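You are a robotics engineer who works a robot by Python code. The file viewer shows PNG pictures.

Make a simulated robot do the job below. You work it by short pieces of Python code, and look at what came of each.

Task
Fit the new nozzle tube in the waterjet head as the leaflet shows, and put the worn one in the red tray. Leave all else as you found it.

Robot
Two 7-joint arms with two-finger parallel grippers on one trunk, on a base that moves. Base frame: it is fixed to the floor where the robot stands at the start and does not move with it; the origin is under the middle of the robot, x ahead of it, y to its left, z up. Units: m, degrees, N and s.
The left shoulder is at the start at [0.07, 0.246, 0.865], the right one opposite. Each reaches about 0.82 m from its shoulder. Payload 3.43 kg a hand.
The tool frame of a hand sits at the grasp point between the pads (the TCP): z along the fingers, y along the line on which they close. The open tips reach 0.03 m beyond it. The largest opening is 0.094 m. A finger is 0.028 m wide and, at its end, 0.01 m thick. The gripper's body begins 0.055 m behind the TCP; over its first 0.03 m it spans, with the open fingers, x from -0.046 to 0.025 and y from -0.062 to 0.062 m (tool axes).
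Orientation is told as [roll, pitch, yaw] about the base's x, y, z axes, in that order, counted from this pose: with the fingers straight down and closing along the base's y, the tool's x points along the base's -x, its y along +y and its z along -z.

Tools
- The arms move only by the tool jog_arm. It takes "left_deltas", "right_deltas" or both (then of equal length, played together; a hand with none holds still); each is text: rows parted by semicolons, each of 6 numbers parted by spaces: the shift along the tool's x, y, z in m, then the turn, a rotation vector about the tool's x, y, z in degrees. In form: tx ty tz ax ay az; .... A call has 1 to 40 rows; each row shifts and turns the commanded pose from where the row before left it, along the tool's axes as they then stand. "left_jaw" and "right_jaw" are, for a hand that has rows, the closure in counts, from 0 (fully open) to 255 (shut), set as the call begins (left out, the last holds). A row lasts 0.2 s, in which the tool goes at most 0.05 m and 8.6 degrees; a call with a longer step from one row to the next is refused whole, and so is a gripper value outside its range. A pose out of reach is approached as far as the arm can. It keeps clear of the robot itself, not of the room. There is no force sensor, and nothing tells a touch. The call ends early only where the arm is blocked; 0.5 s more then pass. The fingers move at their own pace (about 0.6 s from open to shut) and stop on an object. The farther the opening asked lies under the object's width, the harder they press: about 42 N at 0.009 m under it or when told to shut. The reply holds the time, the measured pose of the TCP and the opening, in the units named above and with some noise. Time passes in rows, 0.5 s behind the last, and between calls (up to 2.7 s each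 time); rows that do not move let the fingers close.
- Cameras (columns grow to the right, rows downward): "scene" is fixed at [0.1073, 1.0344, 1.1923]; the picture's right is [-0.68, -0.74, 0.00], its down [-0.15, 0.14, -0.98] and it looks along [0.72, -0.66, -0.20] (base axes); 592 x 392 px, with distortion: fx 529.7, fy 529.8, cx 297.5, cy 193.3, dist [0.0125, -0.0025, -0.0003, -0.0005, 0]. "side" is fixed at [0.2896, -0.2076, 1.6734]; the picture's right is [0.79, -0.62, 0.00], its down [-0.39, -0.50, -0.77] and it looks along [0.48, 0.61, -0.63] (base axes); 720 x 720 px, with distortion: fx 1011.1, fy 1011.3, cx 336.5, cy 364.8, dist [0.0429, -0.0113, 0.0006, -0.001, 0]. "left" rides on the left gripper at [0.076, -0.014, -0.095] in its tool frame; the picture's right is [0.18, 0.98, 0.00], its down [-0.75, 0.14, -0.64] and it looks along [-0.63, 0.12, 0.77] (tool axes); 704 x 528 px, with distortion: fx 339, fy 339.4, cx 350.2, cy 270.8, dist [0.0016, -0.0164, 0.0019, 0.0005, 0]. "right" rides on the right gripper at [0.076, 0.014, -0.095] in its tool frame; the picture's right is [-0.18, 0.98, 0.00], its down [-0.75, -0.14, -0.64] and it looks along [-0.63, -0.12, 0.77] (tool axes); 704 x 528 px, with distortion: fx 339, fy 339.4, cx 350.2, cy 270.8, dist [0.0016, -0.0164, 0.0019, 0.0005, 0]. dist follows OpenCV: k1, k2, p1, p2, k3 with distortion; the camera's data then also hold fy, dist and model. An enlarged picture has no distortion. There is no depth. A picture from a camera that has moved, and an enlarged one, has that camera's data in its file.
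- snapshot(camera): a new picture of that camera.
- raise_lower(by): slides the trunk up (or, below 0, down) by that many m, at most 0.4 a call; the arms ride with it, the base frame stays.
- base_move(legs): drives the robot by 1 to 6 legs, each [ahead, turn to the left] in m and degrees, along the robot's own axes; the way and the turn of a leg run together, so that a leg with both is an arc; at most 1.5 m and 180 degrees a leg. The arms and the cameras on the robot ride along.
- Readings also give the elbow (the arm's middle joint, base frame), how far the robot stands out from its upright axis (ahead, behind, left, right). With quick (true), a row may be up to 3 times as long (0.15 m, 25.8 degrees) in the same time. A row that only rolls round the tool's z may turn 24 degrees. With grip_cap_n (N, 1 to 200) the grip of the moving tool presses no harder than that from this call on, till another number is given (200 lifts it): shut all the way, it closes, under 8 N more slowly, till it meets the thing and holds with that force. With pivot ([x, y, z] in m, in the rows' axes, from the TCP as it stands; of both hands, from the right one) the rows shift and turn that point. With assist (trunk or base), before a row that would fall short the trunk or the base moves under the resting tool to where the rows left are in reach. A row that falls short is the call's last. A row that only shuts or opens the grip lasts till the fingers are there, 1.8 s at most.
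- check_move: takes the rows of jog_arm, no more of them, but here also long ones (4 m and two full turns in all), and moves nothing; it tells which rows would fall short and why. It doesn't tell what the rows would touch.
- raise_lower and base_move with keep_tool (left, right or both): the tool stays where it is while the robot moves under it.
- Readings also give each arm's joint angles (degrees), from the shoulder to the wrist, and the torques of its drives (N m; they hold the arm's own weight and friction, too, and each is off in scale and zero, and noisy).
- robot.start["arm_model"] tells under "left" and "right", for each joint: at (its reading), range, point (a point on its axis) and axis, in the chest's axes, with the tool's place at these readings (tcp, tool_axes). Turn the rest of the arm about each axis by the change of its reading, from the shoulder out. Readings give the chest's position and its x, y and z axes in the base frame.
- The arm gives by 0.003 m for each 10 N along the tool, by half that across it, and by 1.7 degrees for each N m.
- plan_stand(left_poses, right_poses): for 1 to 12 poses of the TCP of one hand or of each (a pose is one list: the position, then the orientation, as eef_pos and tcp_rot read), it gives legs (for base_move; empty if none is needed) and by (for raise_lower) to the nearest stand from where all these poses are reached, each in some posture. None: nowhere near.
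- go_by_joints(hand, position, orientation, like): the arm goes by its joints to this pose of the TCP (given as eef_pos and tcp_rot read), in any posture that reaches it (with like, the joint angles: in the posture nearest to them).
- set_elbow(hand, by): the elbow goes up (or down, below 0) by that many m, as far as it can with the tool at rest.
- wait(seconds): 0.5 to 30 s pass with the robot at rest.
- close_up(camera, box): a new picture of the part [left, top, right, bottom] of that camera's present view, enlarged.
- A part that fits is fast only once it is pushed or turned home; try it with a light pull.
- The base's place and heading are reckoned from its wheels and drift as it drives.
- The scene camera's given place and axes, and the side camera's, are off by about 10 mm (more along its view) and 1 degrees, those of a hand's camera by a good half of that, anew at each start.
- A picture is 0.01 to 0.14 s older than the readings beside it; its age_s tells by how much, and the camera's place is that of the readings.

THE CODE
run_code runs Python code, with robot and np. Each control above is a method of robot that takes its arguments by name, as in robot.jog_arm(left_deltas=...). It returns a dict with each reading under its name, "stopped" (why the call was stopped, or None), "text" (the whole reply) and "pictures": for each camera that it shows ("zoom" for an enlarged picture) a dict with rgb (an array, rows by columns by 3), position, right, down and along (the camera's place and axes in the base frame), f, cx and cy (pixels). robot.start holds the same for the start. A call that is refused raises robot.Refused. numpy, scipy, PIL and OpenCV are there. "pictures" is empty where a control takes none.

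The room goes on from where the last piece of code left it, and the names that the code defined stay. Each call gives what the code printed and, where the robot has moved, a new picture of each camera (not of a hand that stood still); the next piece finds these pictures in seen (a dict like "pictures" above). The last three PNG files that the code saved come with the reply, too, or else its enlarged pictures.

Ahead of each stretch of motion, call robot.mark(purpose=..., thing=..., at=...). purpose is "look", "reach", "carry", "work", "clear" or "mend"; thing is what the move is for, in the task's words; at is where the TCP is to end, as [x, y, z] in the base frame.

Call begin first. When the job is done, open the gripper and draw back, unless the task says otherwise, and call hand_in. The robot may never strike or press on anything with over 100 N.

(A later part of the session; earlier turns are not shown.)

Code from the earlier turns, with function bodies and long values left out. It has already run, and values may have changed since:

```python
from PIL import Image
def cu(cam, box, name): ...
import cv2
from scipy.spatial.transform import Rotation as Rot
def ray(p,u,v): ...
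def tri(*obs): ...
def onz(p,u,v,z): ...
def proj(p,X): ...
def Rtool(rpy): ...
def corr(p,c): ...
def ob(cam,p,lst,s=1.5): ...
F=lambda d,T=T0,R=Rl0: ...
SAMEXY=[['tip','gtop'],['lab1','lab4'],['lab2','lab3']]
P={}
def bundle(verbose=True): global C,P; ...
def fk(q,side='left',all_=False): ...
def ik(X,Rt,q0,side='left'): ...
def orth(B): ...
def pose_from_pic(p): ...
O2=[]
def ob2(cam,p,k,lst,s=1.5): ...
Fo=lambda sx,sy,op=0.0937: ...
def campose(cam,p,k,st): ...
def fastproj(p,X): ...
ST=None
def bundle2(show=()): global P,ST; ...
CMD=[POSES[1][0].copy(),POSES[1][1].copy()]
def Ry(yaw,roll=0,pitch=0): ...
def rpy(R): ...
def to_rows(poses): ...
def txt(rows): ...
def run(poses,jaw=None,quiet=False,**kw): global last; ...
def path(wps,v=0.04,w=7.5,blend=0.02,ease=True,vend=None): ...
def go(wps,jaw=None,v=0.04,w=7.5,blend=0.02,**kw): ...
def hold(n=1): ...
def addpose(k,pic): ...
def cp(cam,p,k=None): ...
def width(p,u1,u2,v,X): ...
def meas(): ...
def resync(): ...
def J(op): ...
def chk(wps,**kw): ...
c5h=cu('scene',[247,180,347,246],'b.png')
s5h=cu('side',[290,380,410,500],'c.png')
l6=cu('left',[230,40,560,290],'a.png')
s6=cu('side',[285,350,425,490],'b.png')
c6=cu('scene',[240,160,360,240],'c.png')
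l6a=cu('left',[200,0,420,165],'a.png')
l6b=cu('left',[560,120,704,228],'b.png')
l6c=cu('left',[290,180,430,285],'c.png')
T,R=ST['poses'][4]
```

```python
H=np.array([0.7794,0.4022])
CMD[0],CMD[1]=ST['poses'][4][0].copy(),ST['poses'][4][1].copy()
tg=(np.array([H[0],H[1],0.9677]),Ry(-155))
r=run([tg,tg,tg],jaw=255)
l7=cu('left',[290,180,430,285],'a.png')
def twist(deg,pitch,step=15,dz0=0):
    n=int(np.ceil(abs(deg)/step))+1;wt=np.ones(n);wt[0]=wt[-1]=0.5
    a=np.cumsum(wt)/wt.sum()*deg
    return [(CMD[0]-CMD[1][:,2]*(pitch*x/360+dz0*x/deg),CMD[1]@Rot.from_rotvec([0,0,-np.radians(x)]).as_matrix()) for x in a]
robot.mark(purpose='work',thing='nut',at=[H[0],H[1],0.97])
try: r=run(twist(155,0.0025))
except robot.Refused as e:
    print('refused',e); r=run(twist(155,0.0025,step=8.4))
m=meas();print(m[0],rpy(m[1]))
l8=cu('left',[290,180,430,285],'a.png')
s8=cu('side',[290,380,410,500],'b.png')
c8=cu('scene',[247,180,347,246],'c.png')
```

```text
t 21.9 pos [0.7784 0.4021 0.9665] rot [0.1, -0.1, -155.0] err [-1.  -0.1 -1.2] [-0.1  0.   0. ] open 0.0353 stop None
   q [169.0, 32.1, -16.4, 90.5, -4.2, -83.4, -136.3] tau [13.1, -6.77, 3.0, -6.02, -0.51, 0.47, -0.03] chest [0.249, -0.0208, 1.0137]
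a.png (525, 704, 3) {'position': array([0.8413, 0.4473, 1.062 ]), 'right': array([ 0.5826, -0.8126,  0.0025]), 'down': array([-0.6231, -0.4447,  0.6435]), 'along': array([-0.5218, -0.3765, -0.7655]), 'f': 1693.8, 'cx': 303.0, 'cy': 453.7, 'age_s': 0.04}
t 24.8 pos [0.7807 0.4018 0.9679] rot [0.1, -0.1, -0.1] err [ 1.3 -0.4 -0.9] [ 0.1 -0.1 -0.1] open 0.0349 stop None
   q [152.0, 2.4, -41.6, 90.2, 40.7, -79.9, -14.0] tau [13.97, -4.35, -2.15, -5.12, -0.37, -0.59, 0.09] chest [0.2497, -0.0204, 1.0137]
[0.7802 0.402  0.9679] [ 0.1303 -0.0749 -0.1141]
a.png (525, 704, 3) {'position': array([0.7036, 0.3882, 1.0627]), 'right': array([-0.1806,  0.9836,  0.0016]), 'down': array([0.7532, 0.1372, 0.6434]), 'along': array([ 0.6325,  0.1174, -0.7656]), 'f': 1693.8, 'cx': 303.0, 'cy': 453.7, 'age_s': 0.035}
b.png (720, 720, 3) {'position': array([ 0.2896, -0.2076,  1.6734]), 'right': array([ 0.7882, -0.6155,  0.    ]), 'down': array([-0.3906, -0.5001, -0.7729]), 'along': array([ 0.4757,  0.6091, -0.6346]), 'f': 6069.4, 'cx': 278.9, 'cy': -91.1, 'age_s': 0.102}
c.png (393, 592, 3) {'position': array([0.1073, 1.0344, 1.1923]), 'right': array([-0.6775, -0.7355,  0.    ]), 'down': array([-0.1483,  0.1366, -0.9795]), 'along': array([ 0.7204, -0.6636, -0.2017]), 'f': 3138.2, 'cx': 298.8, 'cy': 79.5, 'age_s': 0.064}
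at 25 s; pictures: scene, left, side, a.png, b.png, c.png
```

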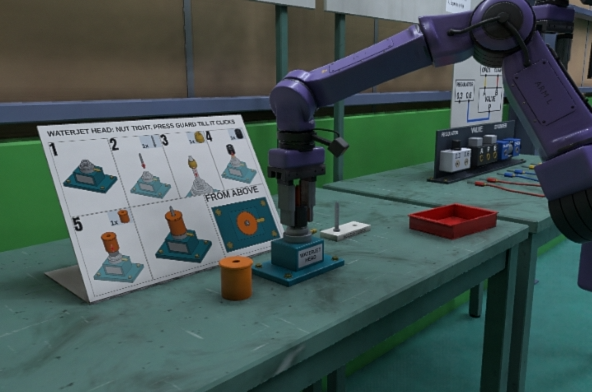

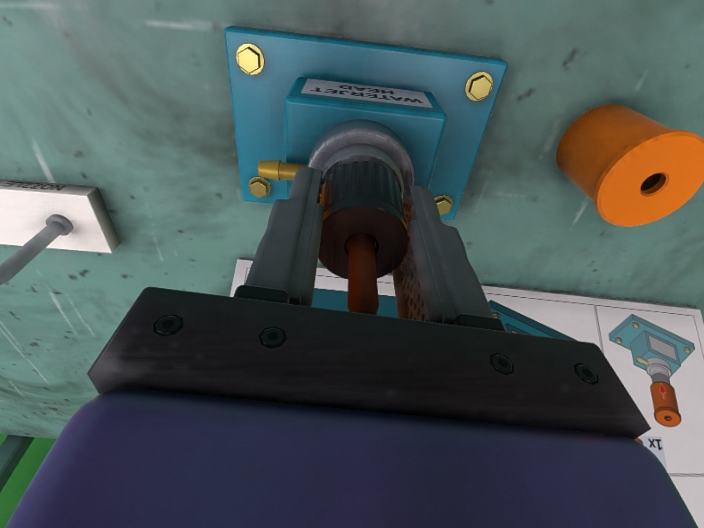

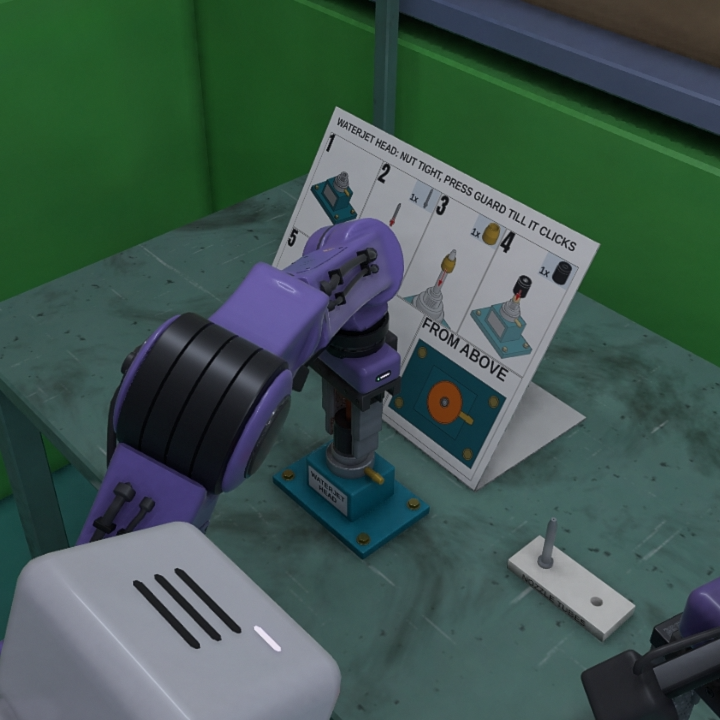

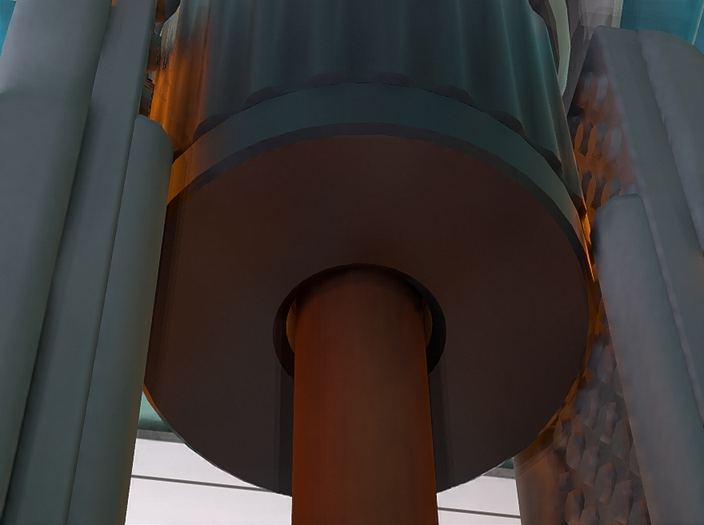

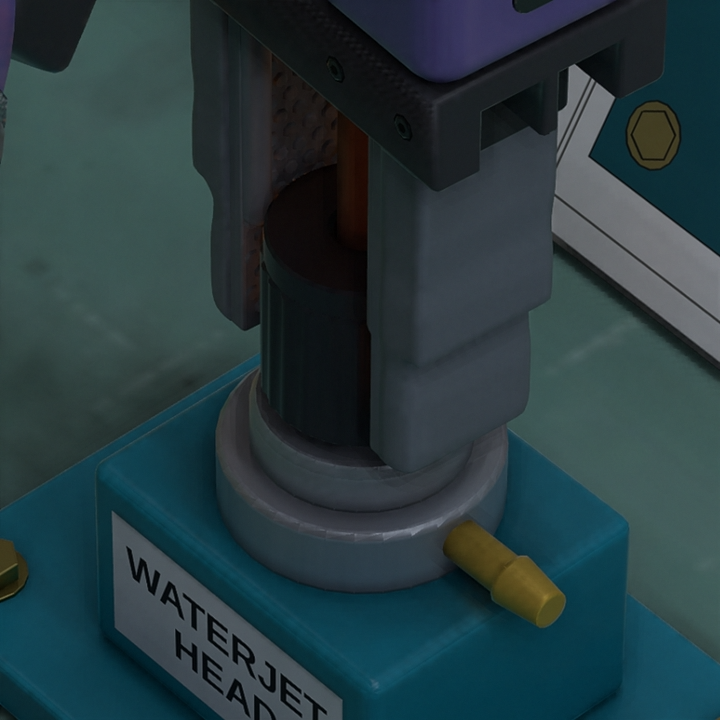

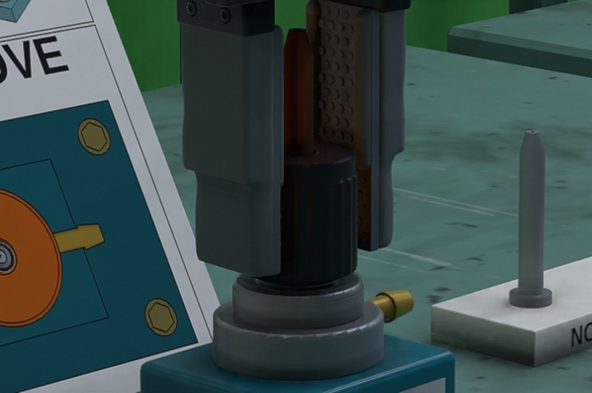

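```python
def gam(p,g=0.5,box=None,s=1):
    a=p['rgb'] if isinstance(p,dict) else p
    if box: a=a[box[1]:box[3],box[0]:box[2]]
    a=(255*(a/255.)**g).astype(np.uint8)
    return cv2.resize(a,None,fx=s,fy=s,interpolation=cv2.INTER_CUBIC)
def save(name,*ims,axis=1): Image.fromarray(np.concatenate(ims,axis)).save(name)
save('a.png',gam(l7,.6,(130,0,620,200),2),gam(l8,.6,(130,0,620,200),2),axis=0)
save('b.png',gam(c5h,.5,(230,130,370,320),4),gam(c8,.5,(230,130,370,320),4))
save('c.png',gam(s5h,.5,(240,150,380,480),3),gam(s8,.5,(240,150,380,480),3))
```

```text
at 25 s; pictures: a.png, b.png, c.png
```

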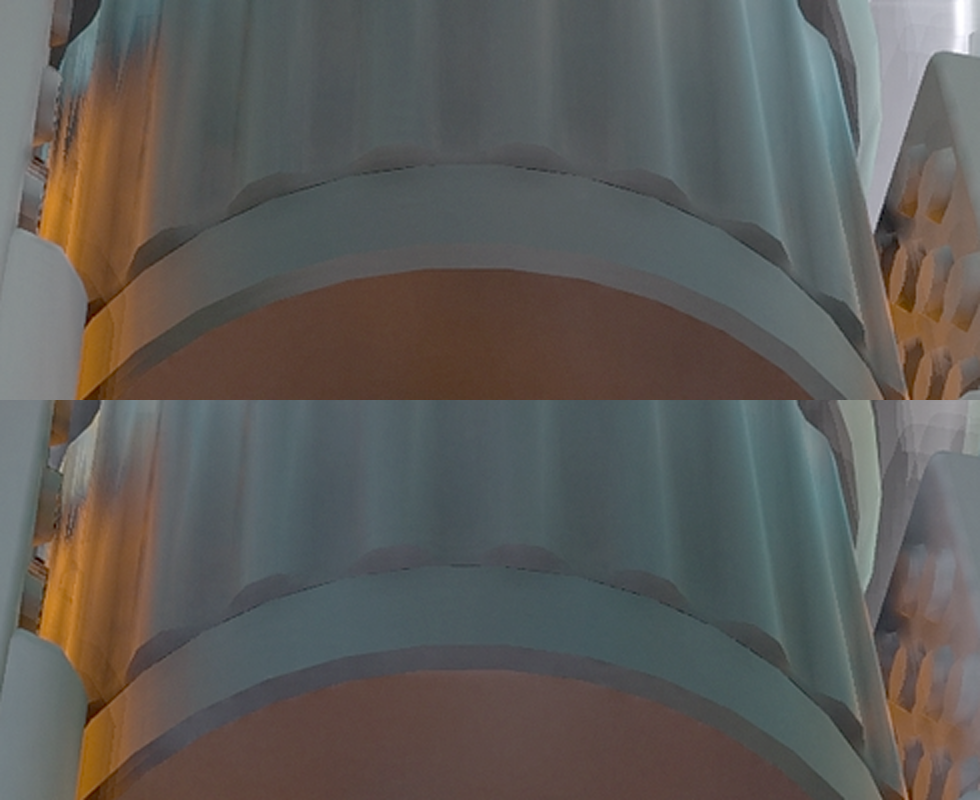

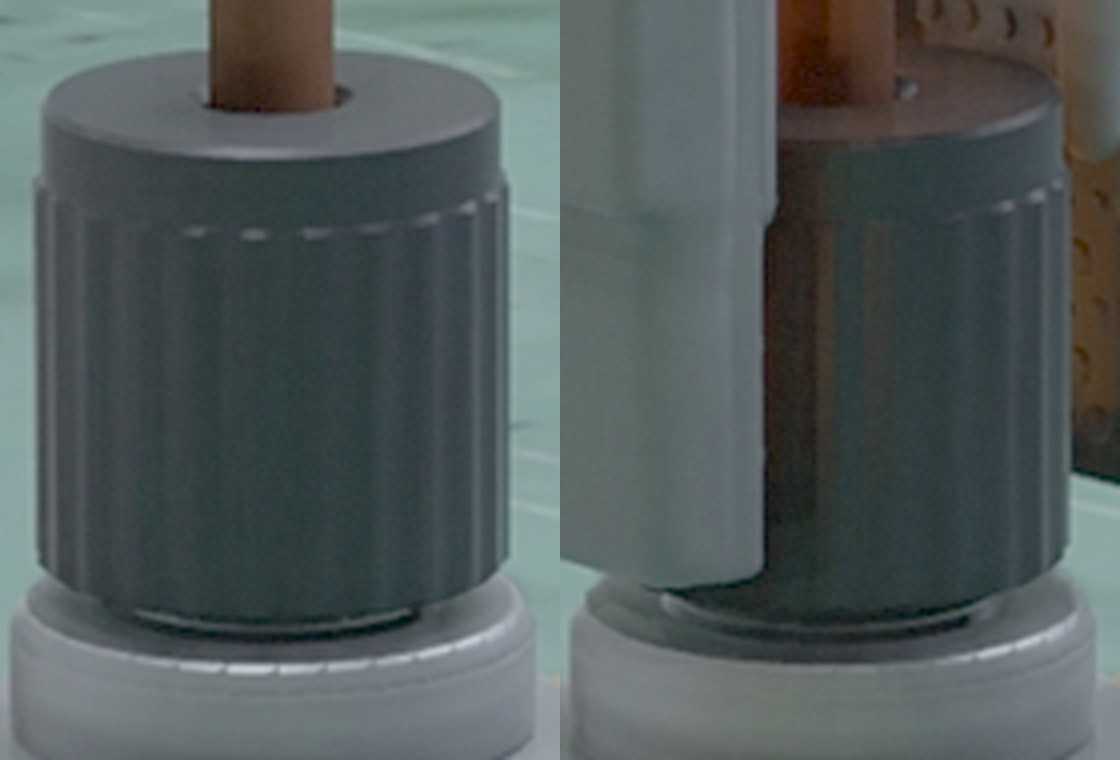

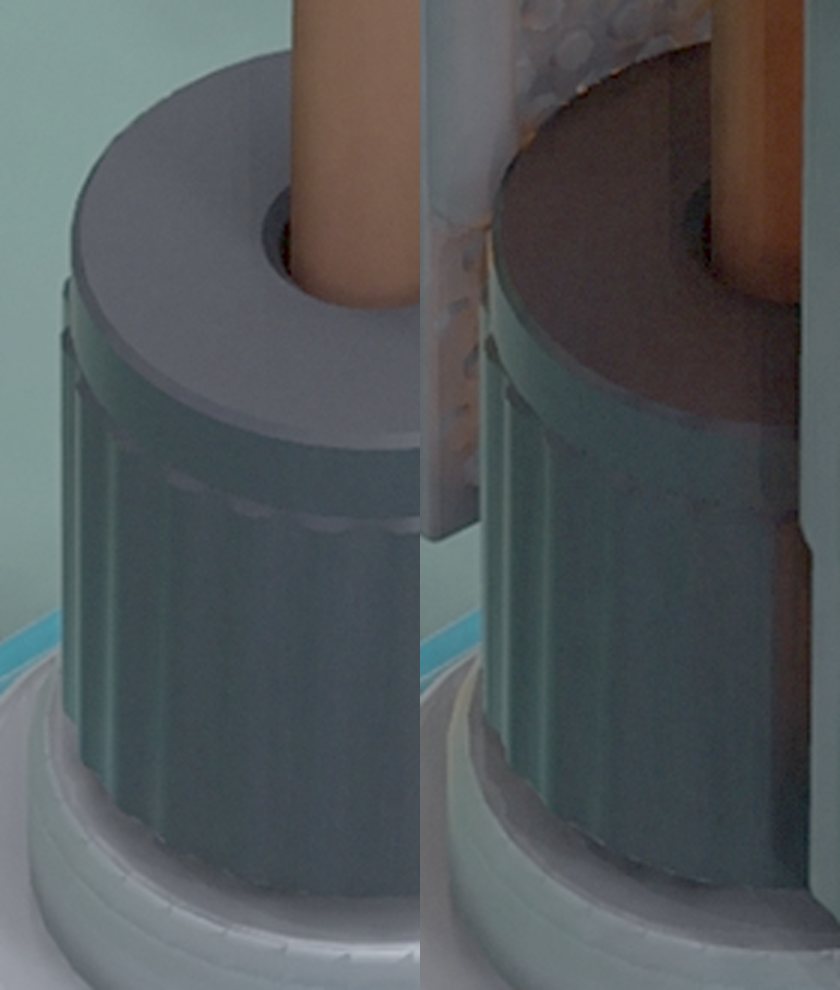

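```python
ps=twist(175,0.0015,dz0=0.0015)
c=robot.check_move(left_deltas=txt(to_rows(ps)));print(c['text'])
if 'every row' in c['text']:
    r=run(ps)
    m=meas();print(m[0],rpy(m[1]))
    l9=cu('left',[290,180,430,285],'a.png')
    s9=cu('side',[290,380,410,500],'b.png')
    c9=cu('scene',[247,180,347,246],'c.png')
    save('c.png',gam(c5h,.5,(230,130,370,320),4),gam(c9,.5,(230,130,370,320),4))
```

```text
every row is in reach
t 27.8 pos [0.7791 0.4032 0.9685] rot [0.0, -0.2, 174.8] err [-0.3  1.  -2.5] [ 0.   0.2 -0.2] open 0.0349 stop None
   q [136.5, -10.3, -60.4, 90.3, 70.0, -91.6, 149.6] tau [19.98, -3.82, -5.94, -6.97, 0.67, 1.21, 0.1] chest [0.2492, -0.0203, 1.0142]
[0.7785 0.403  0.9686] [  0.06    -0.196  174.8417]
a.png (525, 704, 3) {'position': array([0.8551, 0.4102, 1.0635]), 'right': array([ 0.0944, -0.9955,  0.0005]), 'down': array([-0.7607, -0.0718,  0.6451]), 'along': array([-0.6422, -0.0612, -0.7641]), 'f': 1693.8, 'cx': 303.0, 'cy': 453.7, 'age_s': 0.048}
b.png (720, 720, 3) {'position': array([ 0.2896, -0.2076,  1.6734]), 'right': array([ 0.7882, -0.6155,  0.    ]), 'down': array([-0.3906, -0.5001, -0.7729]), 'along': array([ 0.4757,  0.6091, -0.6346]), 'f': 6069.4, 'cx': 278.9, 'cy': -91.1, 'age_s': 0.115}
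c.png (393, 592, 3) {'position': array([0.1073, 1.0344, 1.1923]), 'right': array([-0.6775, -0.7355,  0.    ]), 'down': array([-0.1483,  0.1366, -0.9795]), 'along': array([ 0.7204, -0.6636, -0.2017]), 'f': 3138.2, 'cx': 298.8, 'cy': 79.5, 'age_s': 0.077}
at 28 s; pictures: scene, left, side, a.png, b.png, c.png
```

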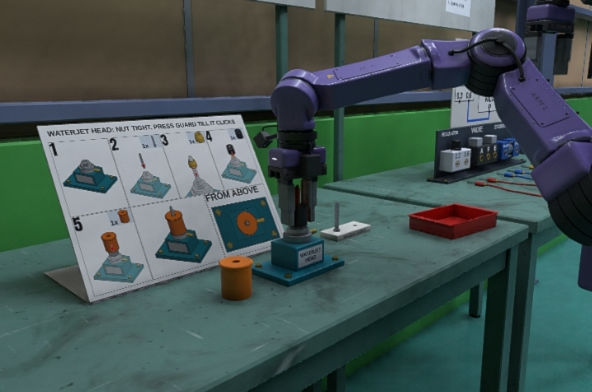

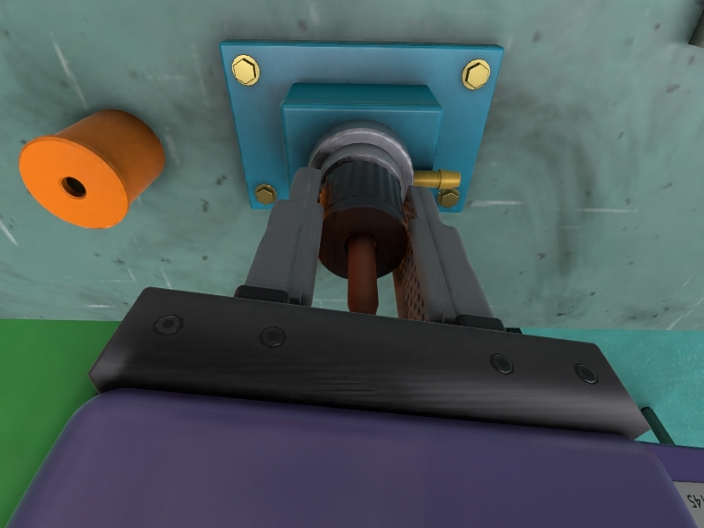

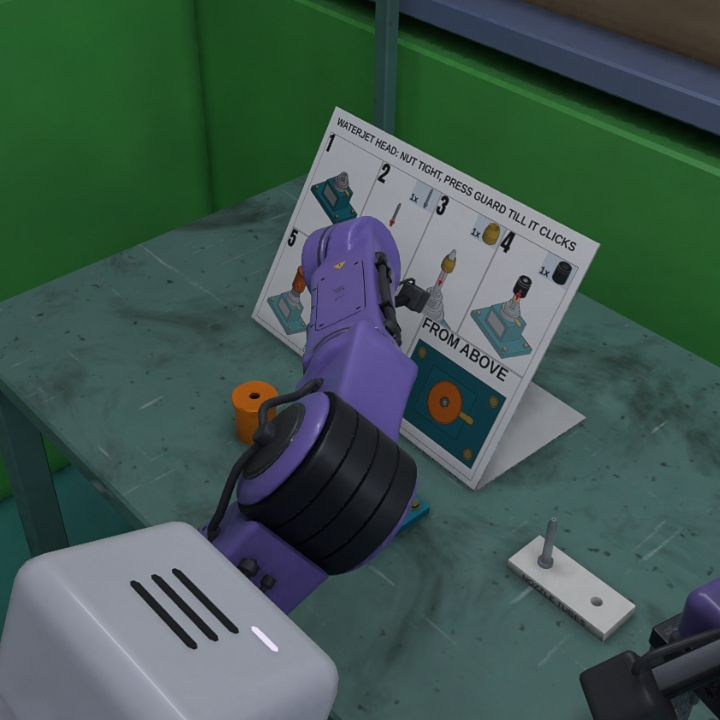

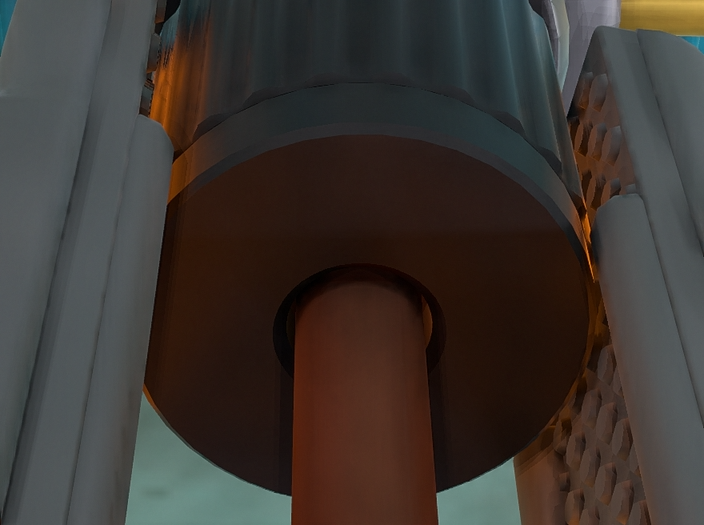

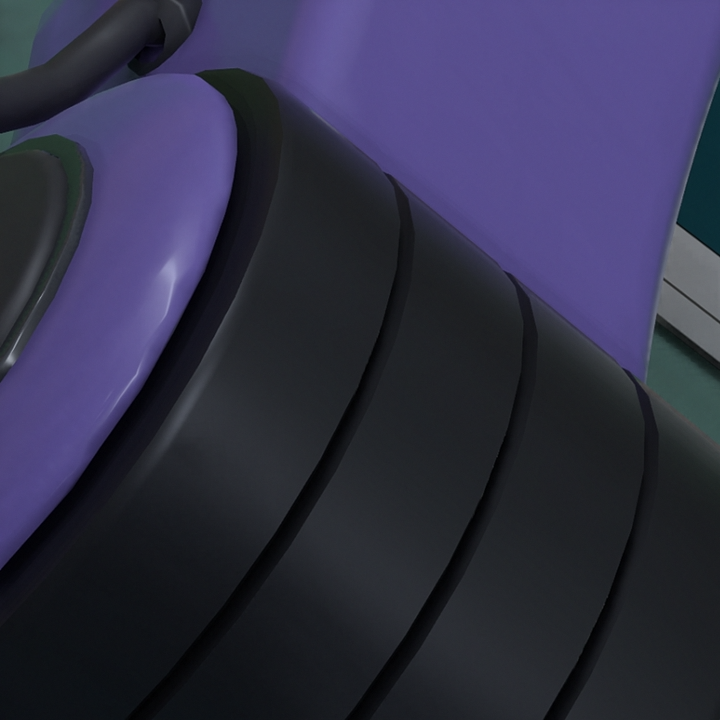

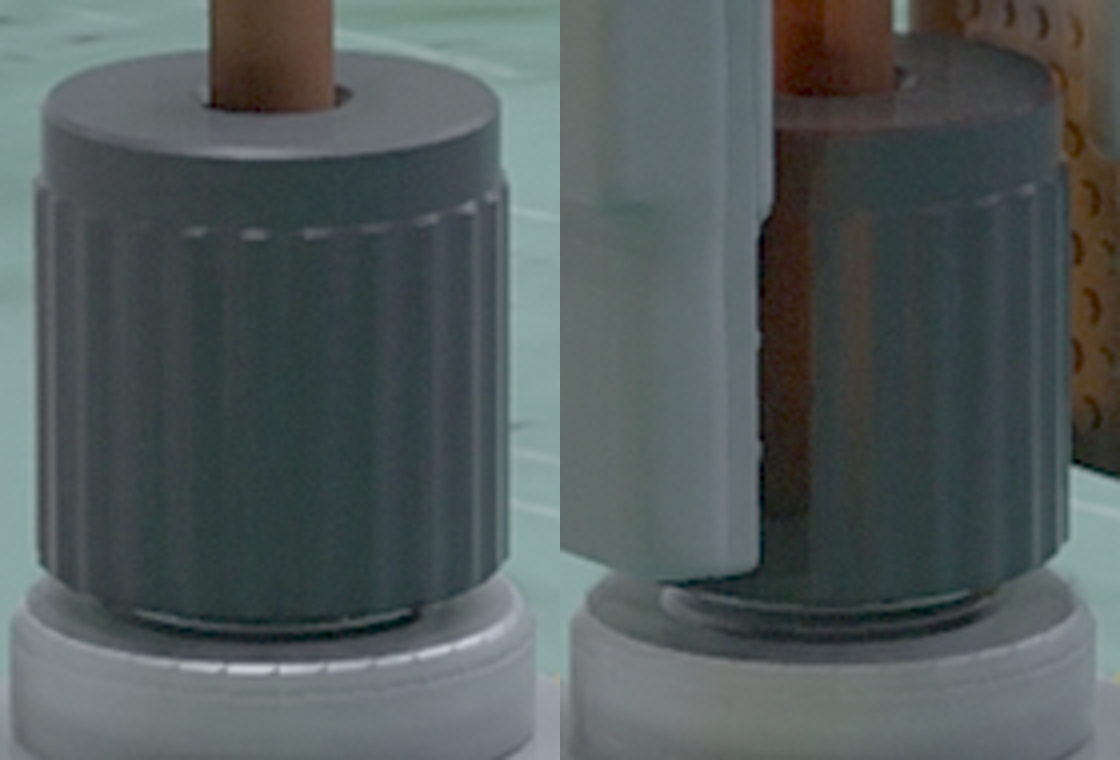

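```python
turned=330
def regrip(deg,dz=0,op=0.05):
    r=run(hold(1)+twist(deg,0,step=22,dz0=dz),jaw=J(op))
    r=run(hold(1),jaw=255,quiet=True)
regrip(-330,-0.0015)
z0=meas()[0][2]
r=run(twist(155,0.0015,dz0=0.002));turned+=155
m=meas();print(z0,m[0],rpy(m[1]))
c10=cu('scene',[247,180,347,246],'c.png')
l10=cu('left',[290,180,430,285],'a.png')
save('c.png',gam(c5h,.5,(230,110,370,320),4),gam(c10,.5,(230,110,370,320),4))
```

```text
t 32.0 pos [0.7803 0.403  0.9695] rot [-0.3, -0.1, -155.2] err [ 0.9  0.8 -0. ] [ 0.2  0.2 -0.2] open 0.05 stop None
   q [168.3, 31.3, -16.6, 89.8, -3.4, -83.6, -137.0] tau [12.26, -6.87, 3.58, -5.77, -0.06, 0.18, -0.03] chest [0.2493, -0.0206, 1.0145]
t 33.3 pos [0.7801 0.4021 0.9674] rot [-0.3, -0.1, -155.3] err [ 0.7 -0.1 -2.1] [ 0.2  0.2 -0.3] open 0.035 stop None
t 36.1 pos [0.7777 0.4015 0.9685] rot [0.0, 0.0, -0.1] err [-1.7 -0.7 -3.7] [ 0.   0.  -0.1] open 0.035 stop None
   q [152.0, 2.1, -41.9, 90.4, 41.1, -80.3, -14.2] tau [19.48, -6.34, -2.64, -10.22, 0.72, 1.47, 0.04] chest [0.2492, -0.0201, 1.0146]
0.9676838091702213 [0.7781 0.4017 0.9691] [-0.0119  0.0003 -0.1215]
c.png (393, 592, 3) {'position': array([0.1073, 1.0344, 1.1923]), 'right': array([-0.6775, -0.7355,  0.    ]), 'down': array([-0.1483,  0.1366, -0.9795]), 'along': array([ 0.7204, -0.6636, -0.2017]), 'f': 3138.2, 'cx': 298.8, 'cy': 79.5, 'age_s': 0.063}
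a.png (525, 704, 3) {'position': array([0.7025, 0.3881, 1.0648]), 'right': array([-0.1803,  0.9836, -0.0014]), 'down': array([0.7538, 0.1391, 0.6422]), 'along': array([ 0.6319,  0.1148, -0.7665]), 'f': 1693.8, 'cx': 303.0, 'cy': 453.7, 'age_s': 0.034}
at 36 s; pictures: scene, left, side, a.png, c.png
```

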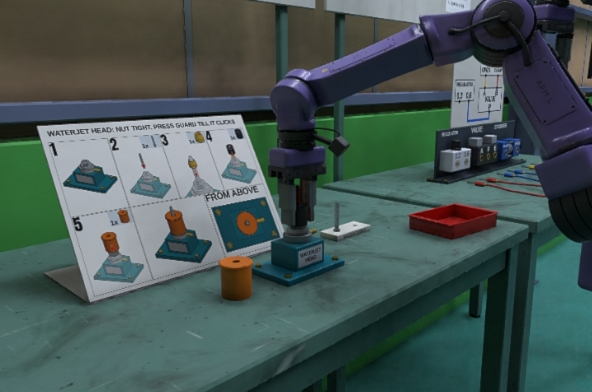

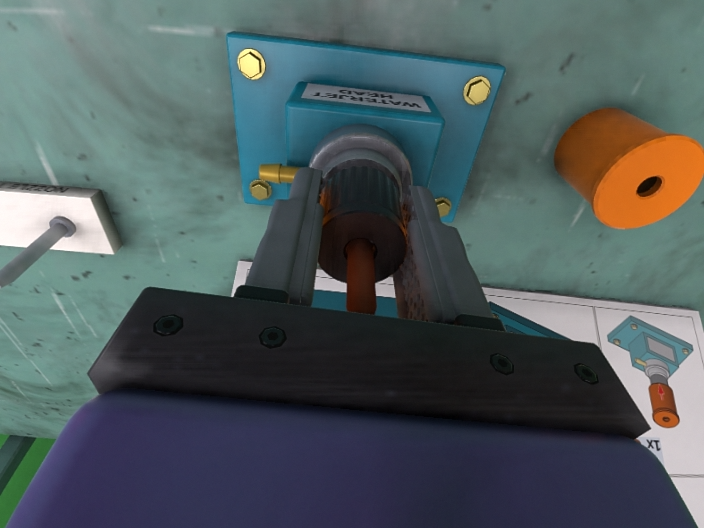

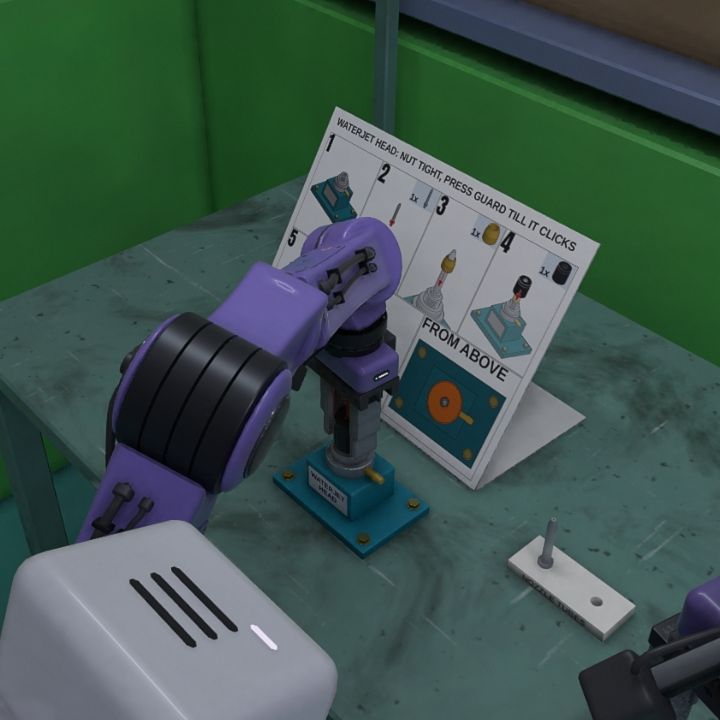

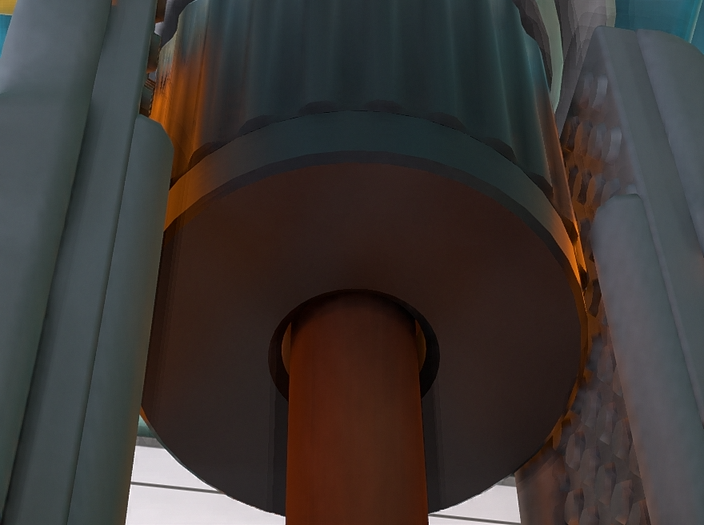

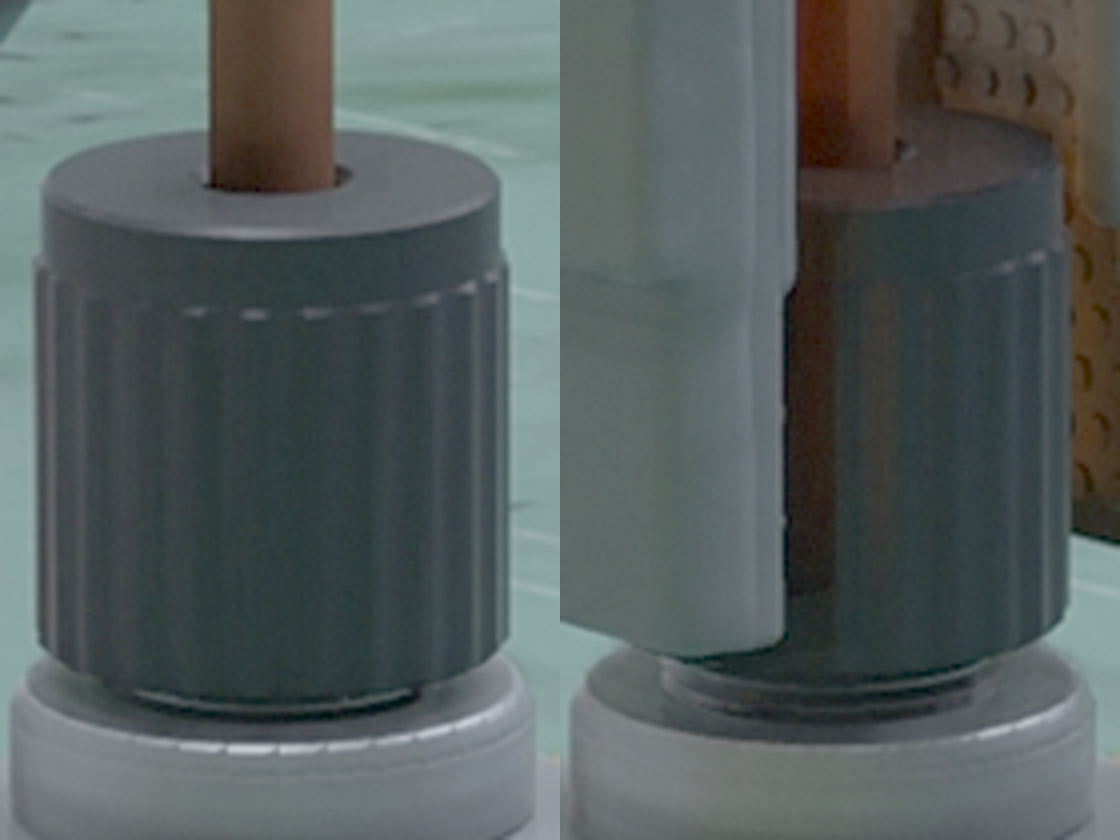

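```python
r=run(twist(175,0.0015));turned+=175
m=meas();print(m[0],rpy(m[1]))
c11=cu('scene',[247,180,347,246],'c.png')
save('c.png',gam(c5h,.5,(230,110,370,320),4),gam(c11,.5,(230,110,370,320),4))
```

```text
t 39.2 pos [0.7803 0.4016 0.9696] rot [0.0, 0.0, 175.2] err [ 0.9 -0.6 -3.3] [0.  0.  0.2] open 0.035 stop None
   q [136.6, -10.3, -60.3, 90.1, 70.0, -91.7, 150.1] tau [20.81, -3.9, -5.98, -7.39, 0.77, 0.88, 0.08] chest [0.2497, -0.0199, 1.0145]
[0.781  0.402  0.9698] [  0.0538   0.0476 175.2072]
c.png (393, 592, 3) {'position': array([0.1073, 1.0344, 1.1923]), 'right': array([-0.6775, -0.7355,  0.    ]), 'down': array([-0.1483,  0.1366, -0.9795]), 'along': array([ 0.7204, -0.6636, -0.2017]), 'f': 3138.2, 'cx': 298.8, 'cy': 79.5, 'age_s': 0.06}
at 39 s; pictures: scene, left, side, c.png
```

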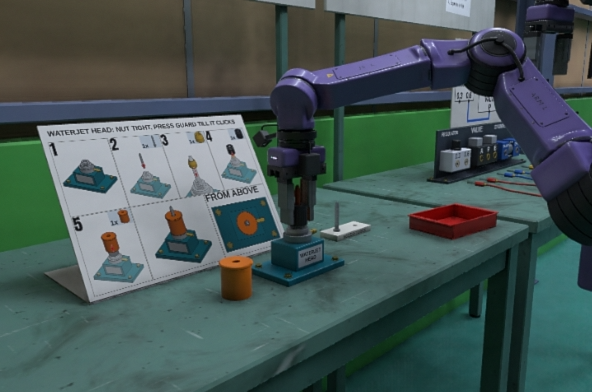

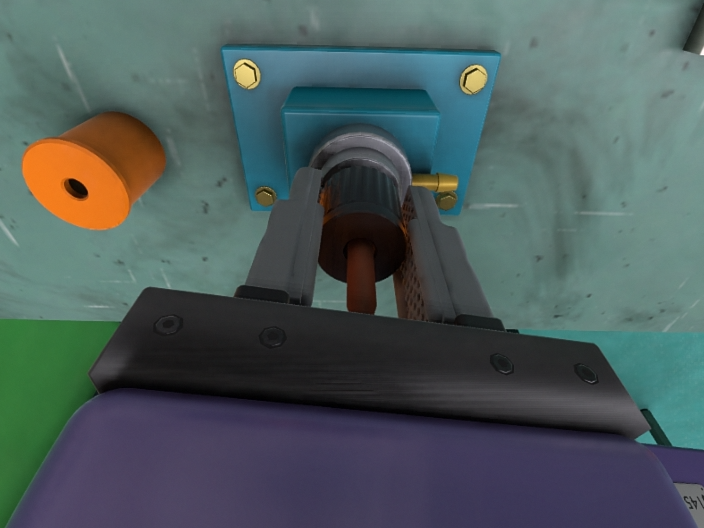

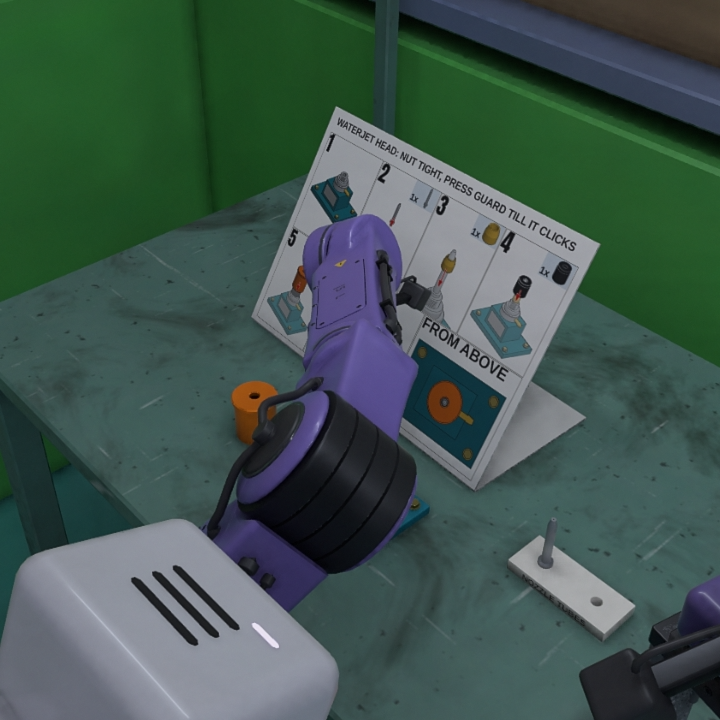

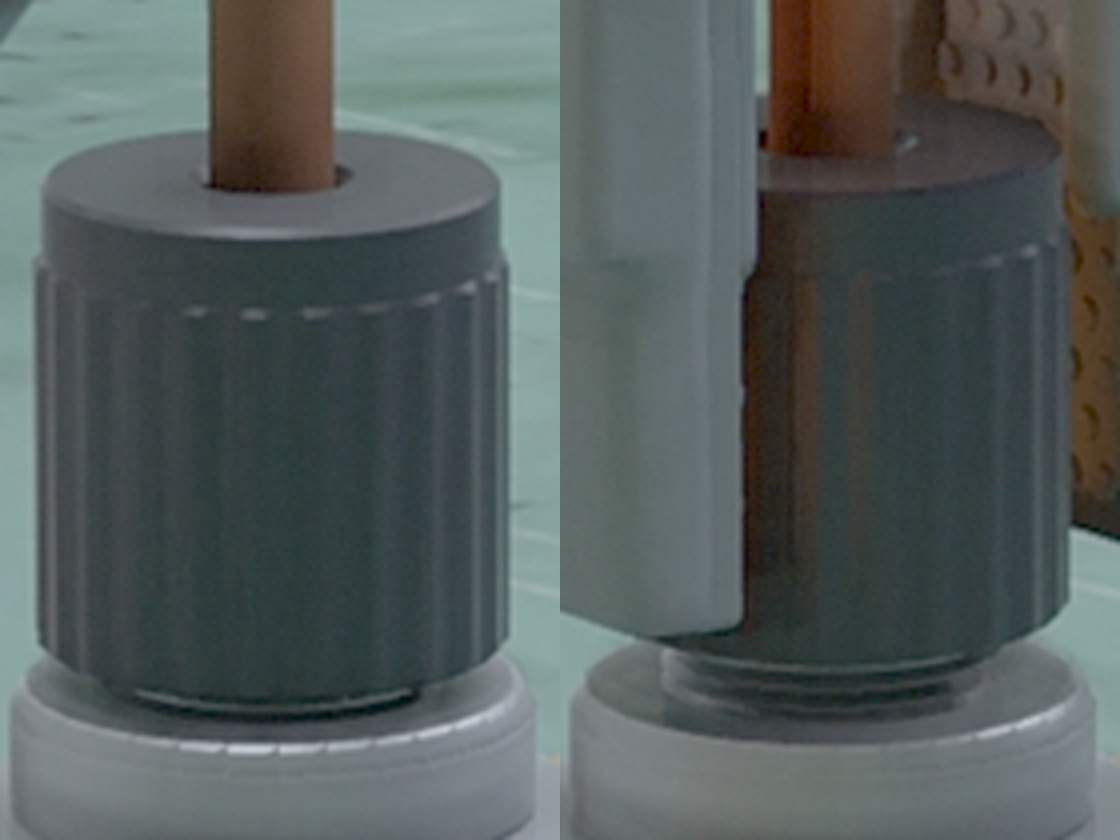

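```python
def shifted(ps,d,n=None):
    n=n or len(ps);return [(p+np.array(d)*min(1,(i+1)/n),r_) for i,(p,r_) in enumerate(ps)]
cc=np.array([-0.0009,-0.0007,0])
r=run(hold(1)+shifted(twist(-330,0,step=22,dz0=-0.002),cc),jaw=J(0.05))
r=run(hold(1),jaw=255)
z0=meas()[0][2]
r=run(shifted(twist(155,0.0015,dz0=0.002),-cc,3));turned+=155
m=meas();print(z0,m[0],rpy(m[1]))
c10=cu('scene',[247,180,347,246],'c.png')
l10=cu('left',[290,180,430,285],'a.png')
save('c.png',gam(c5h,.5,(230,110,370,320),4),gam(c10,.5,(230,110,370,320),4))
```

```text
t 44.0 pos [0.7782 0.4034 0.9714] rot [-0.3, -0.1, -155.2] err [-0.3  1.9  0.5] [ 0.2  0.2 -0.2] open 0.0502 stop None
   q [168.3, 29.6, -18.0, 90.1, -1.4, -83.0, -138.6] tau [12.17, -6.5, 3.2, -5.34, -0.06, 0.22, -0.01] chest [0.2494, -0.0205, 1.0146]
t 44.5 pos [0.7792 0.4031 0.9705] rot [-0.1, -0.1, -155.2] err [ 0.7  1.6 -0.4] [ 0.   0.1 -0.2] open 0.035 stop None
   q [168.3, 29.7, -17.9, 90.1, -1.4, -82.9, -138.7] tau [12.15, -7.16, 2.26, -5.65, -0.82, -0.08, 0.06] chest [0.2495, -0.0209, 1.0146]
t 47.4 pos [0.78   0.4016 0.972 ] rot [-0.1, -0.1, -0.4] err [ 0.6 -0.6 -1.5] [-0.1 -0.1 -0.4] open 0.0348 stop None
   q [151.3, 1.4, -42.9, 90.0, 42.8, -81.1, -14.9] tau [15.42, -4.51, -3.1, -5.99, -0.51, -0.06, 0.1] chest [0.2497, -0.0207, 1.0146]
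0.9713876863741255 [0.7802 0.4017 0.9718] [-0.0162 -0.0855 -0.2956]
c.png (393, 592, 3) {'position': array([0.1073, 1.0344, 1.1923]), 'right': array([-0.6775, -0.7355,  0.    ]), 'down': array([-0.1483,  0.1366, -0.9795]), 'along': array([ 0.7204, -0.6636, -0.2017]), 'f': 3138.2, 'cx': 298.8, 'cy': 79.5, 'age_s': 0.095}
a.png (525, 704, 3) {'position': array([0.7042, 0.3879, 1.0665]), 'right': array([-0.1795,  0.9838, -0.0001]), 'down': array([0.7531, 0.1374, 0.6434]), 'along': array([ 0.6329,  0.1155, -0.7655]), 'f': 1693.8, 'cx': 303.0, 'cy': 453.7, 'age_s': 0.033}
at 47 s; pictures: scene, left, side, a.png, c.png
```

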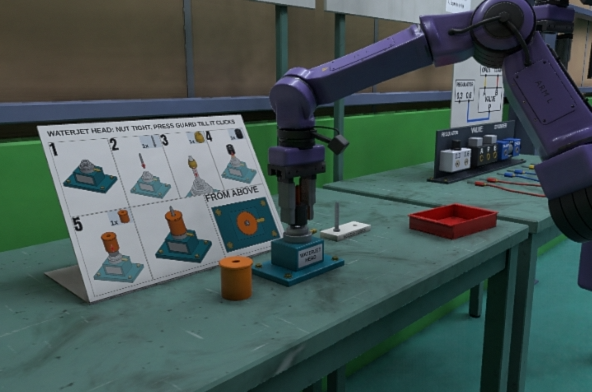

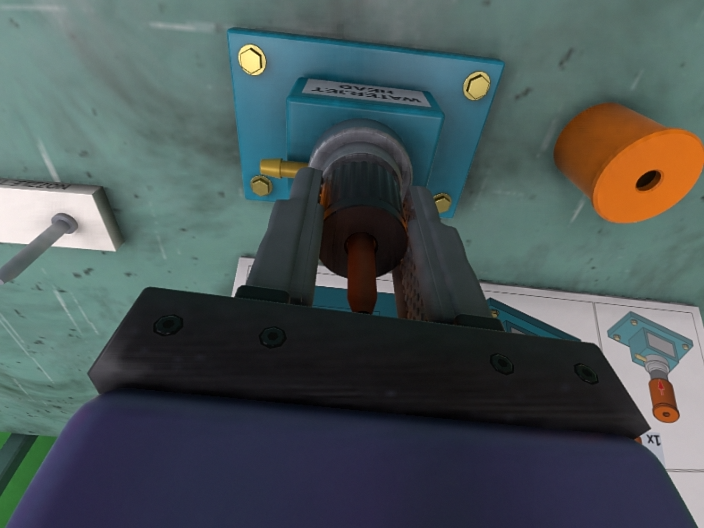

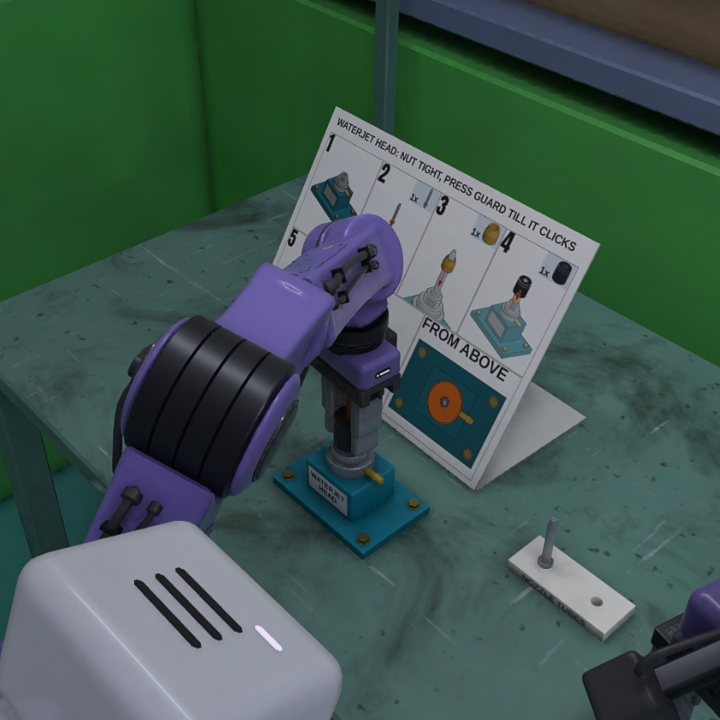

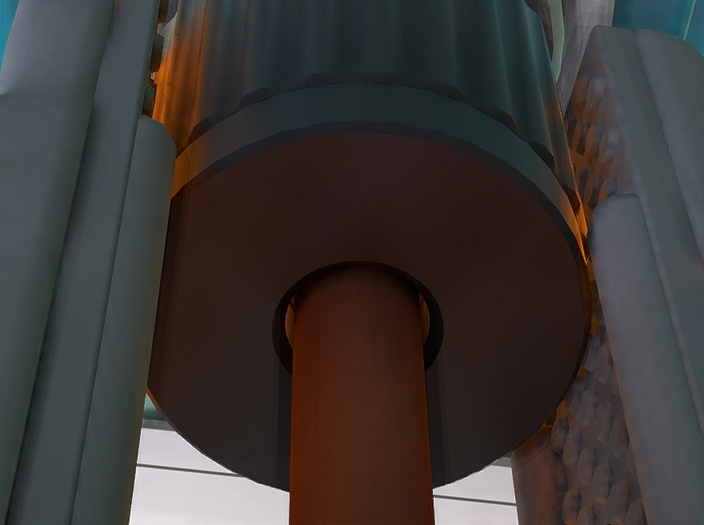

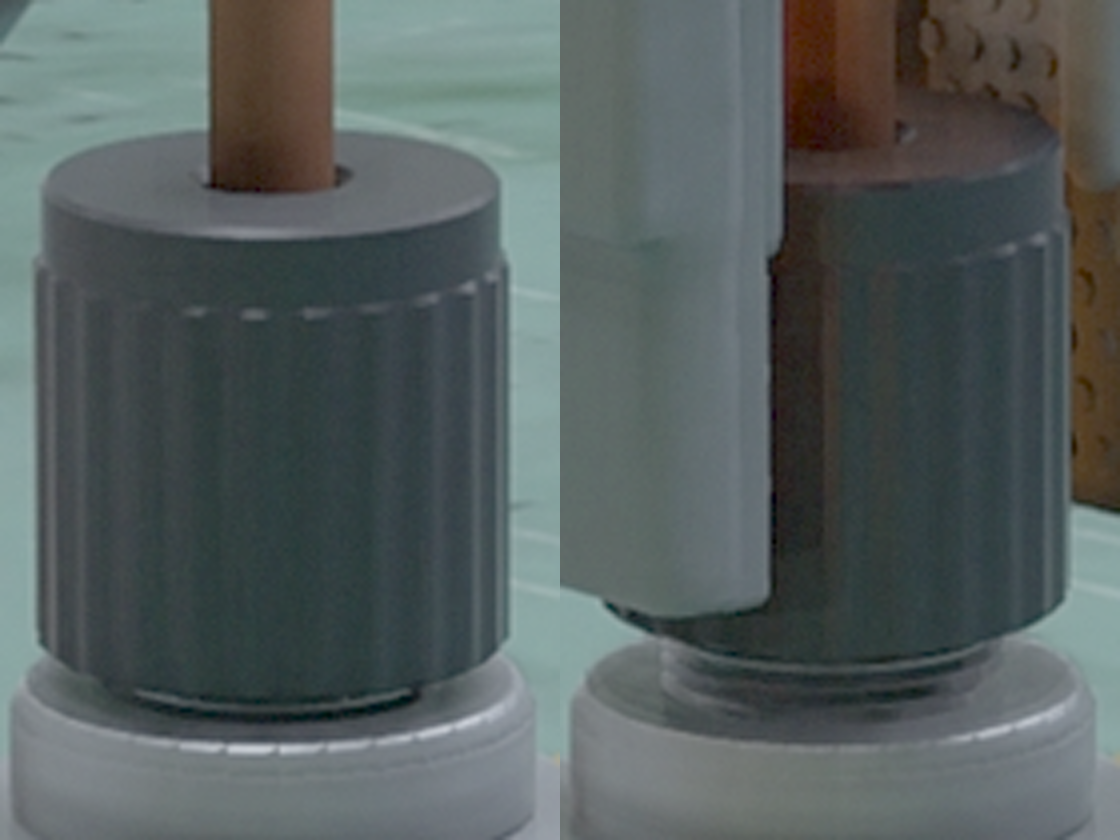

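```python
NUT_Z_TOP=meas()[0][2]
r=go([(CMD[0]+[0,0,0.005],None)],v=0.0025)
m=meas();print(m[0],rpy(m[1]))
c12=cu('scene',[247,180,347,246],'c.png')
save('c.png',gam(c5h,.5,(230,110,370,320),4),gam(c12,.5,(230,110,370,320),4))
```

```text
t 48.4 pos [0.7801 0.4016 0.972 ] rot [-0.2, 0.0, -0.3] err [ 0.7 -0.6 -6.5] [-0.2  0.  -0.3] open 0.0348 stop None
   q [151.5, 1.3, -42.8, 90.0, 42.7, -81.3, -14.7] tau [21.38, -6.15, -3.57, -9.21, -0.33, 0.4, 0.09] chest [0.2521, -0.0199, 1.015]
[0.7799 0.4021 0.9723] [-0.1013  0.0446 -0.2315]
c.png (393, 592, 3) {'position': array([0.1073, 1.0344, 1.1923]), 'right': array([-0.6775, -0.7355,  0.    ]), 'down': array([-0.1483,  0.1366, -0.9795]), 'along': array([ 0.7204, -0.6636, -0.2017]), 'f': 3138.2, 'cx': 298.8, 'cy': 79.5, 'age_s': 0.083}
at 48 s; pictures: scene, side, c.png
```

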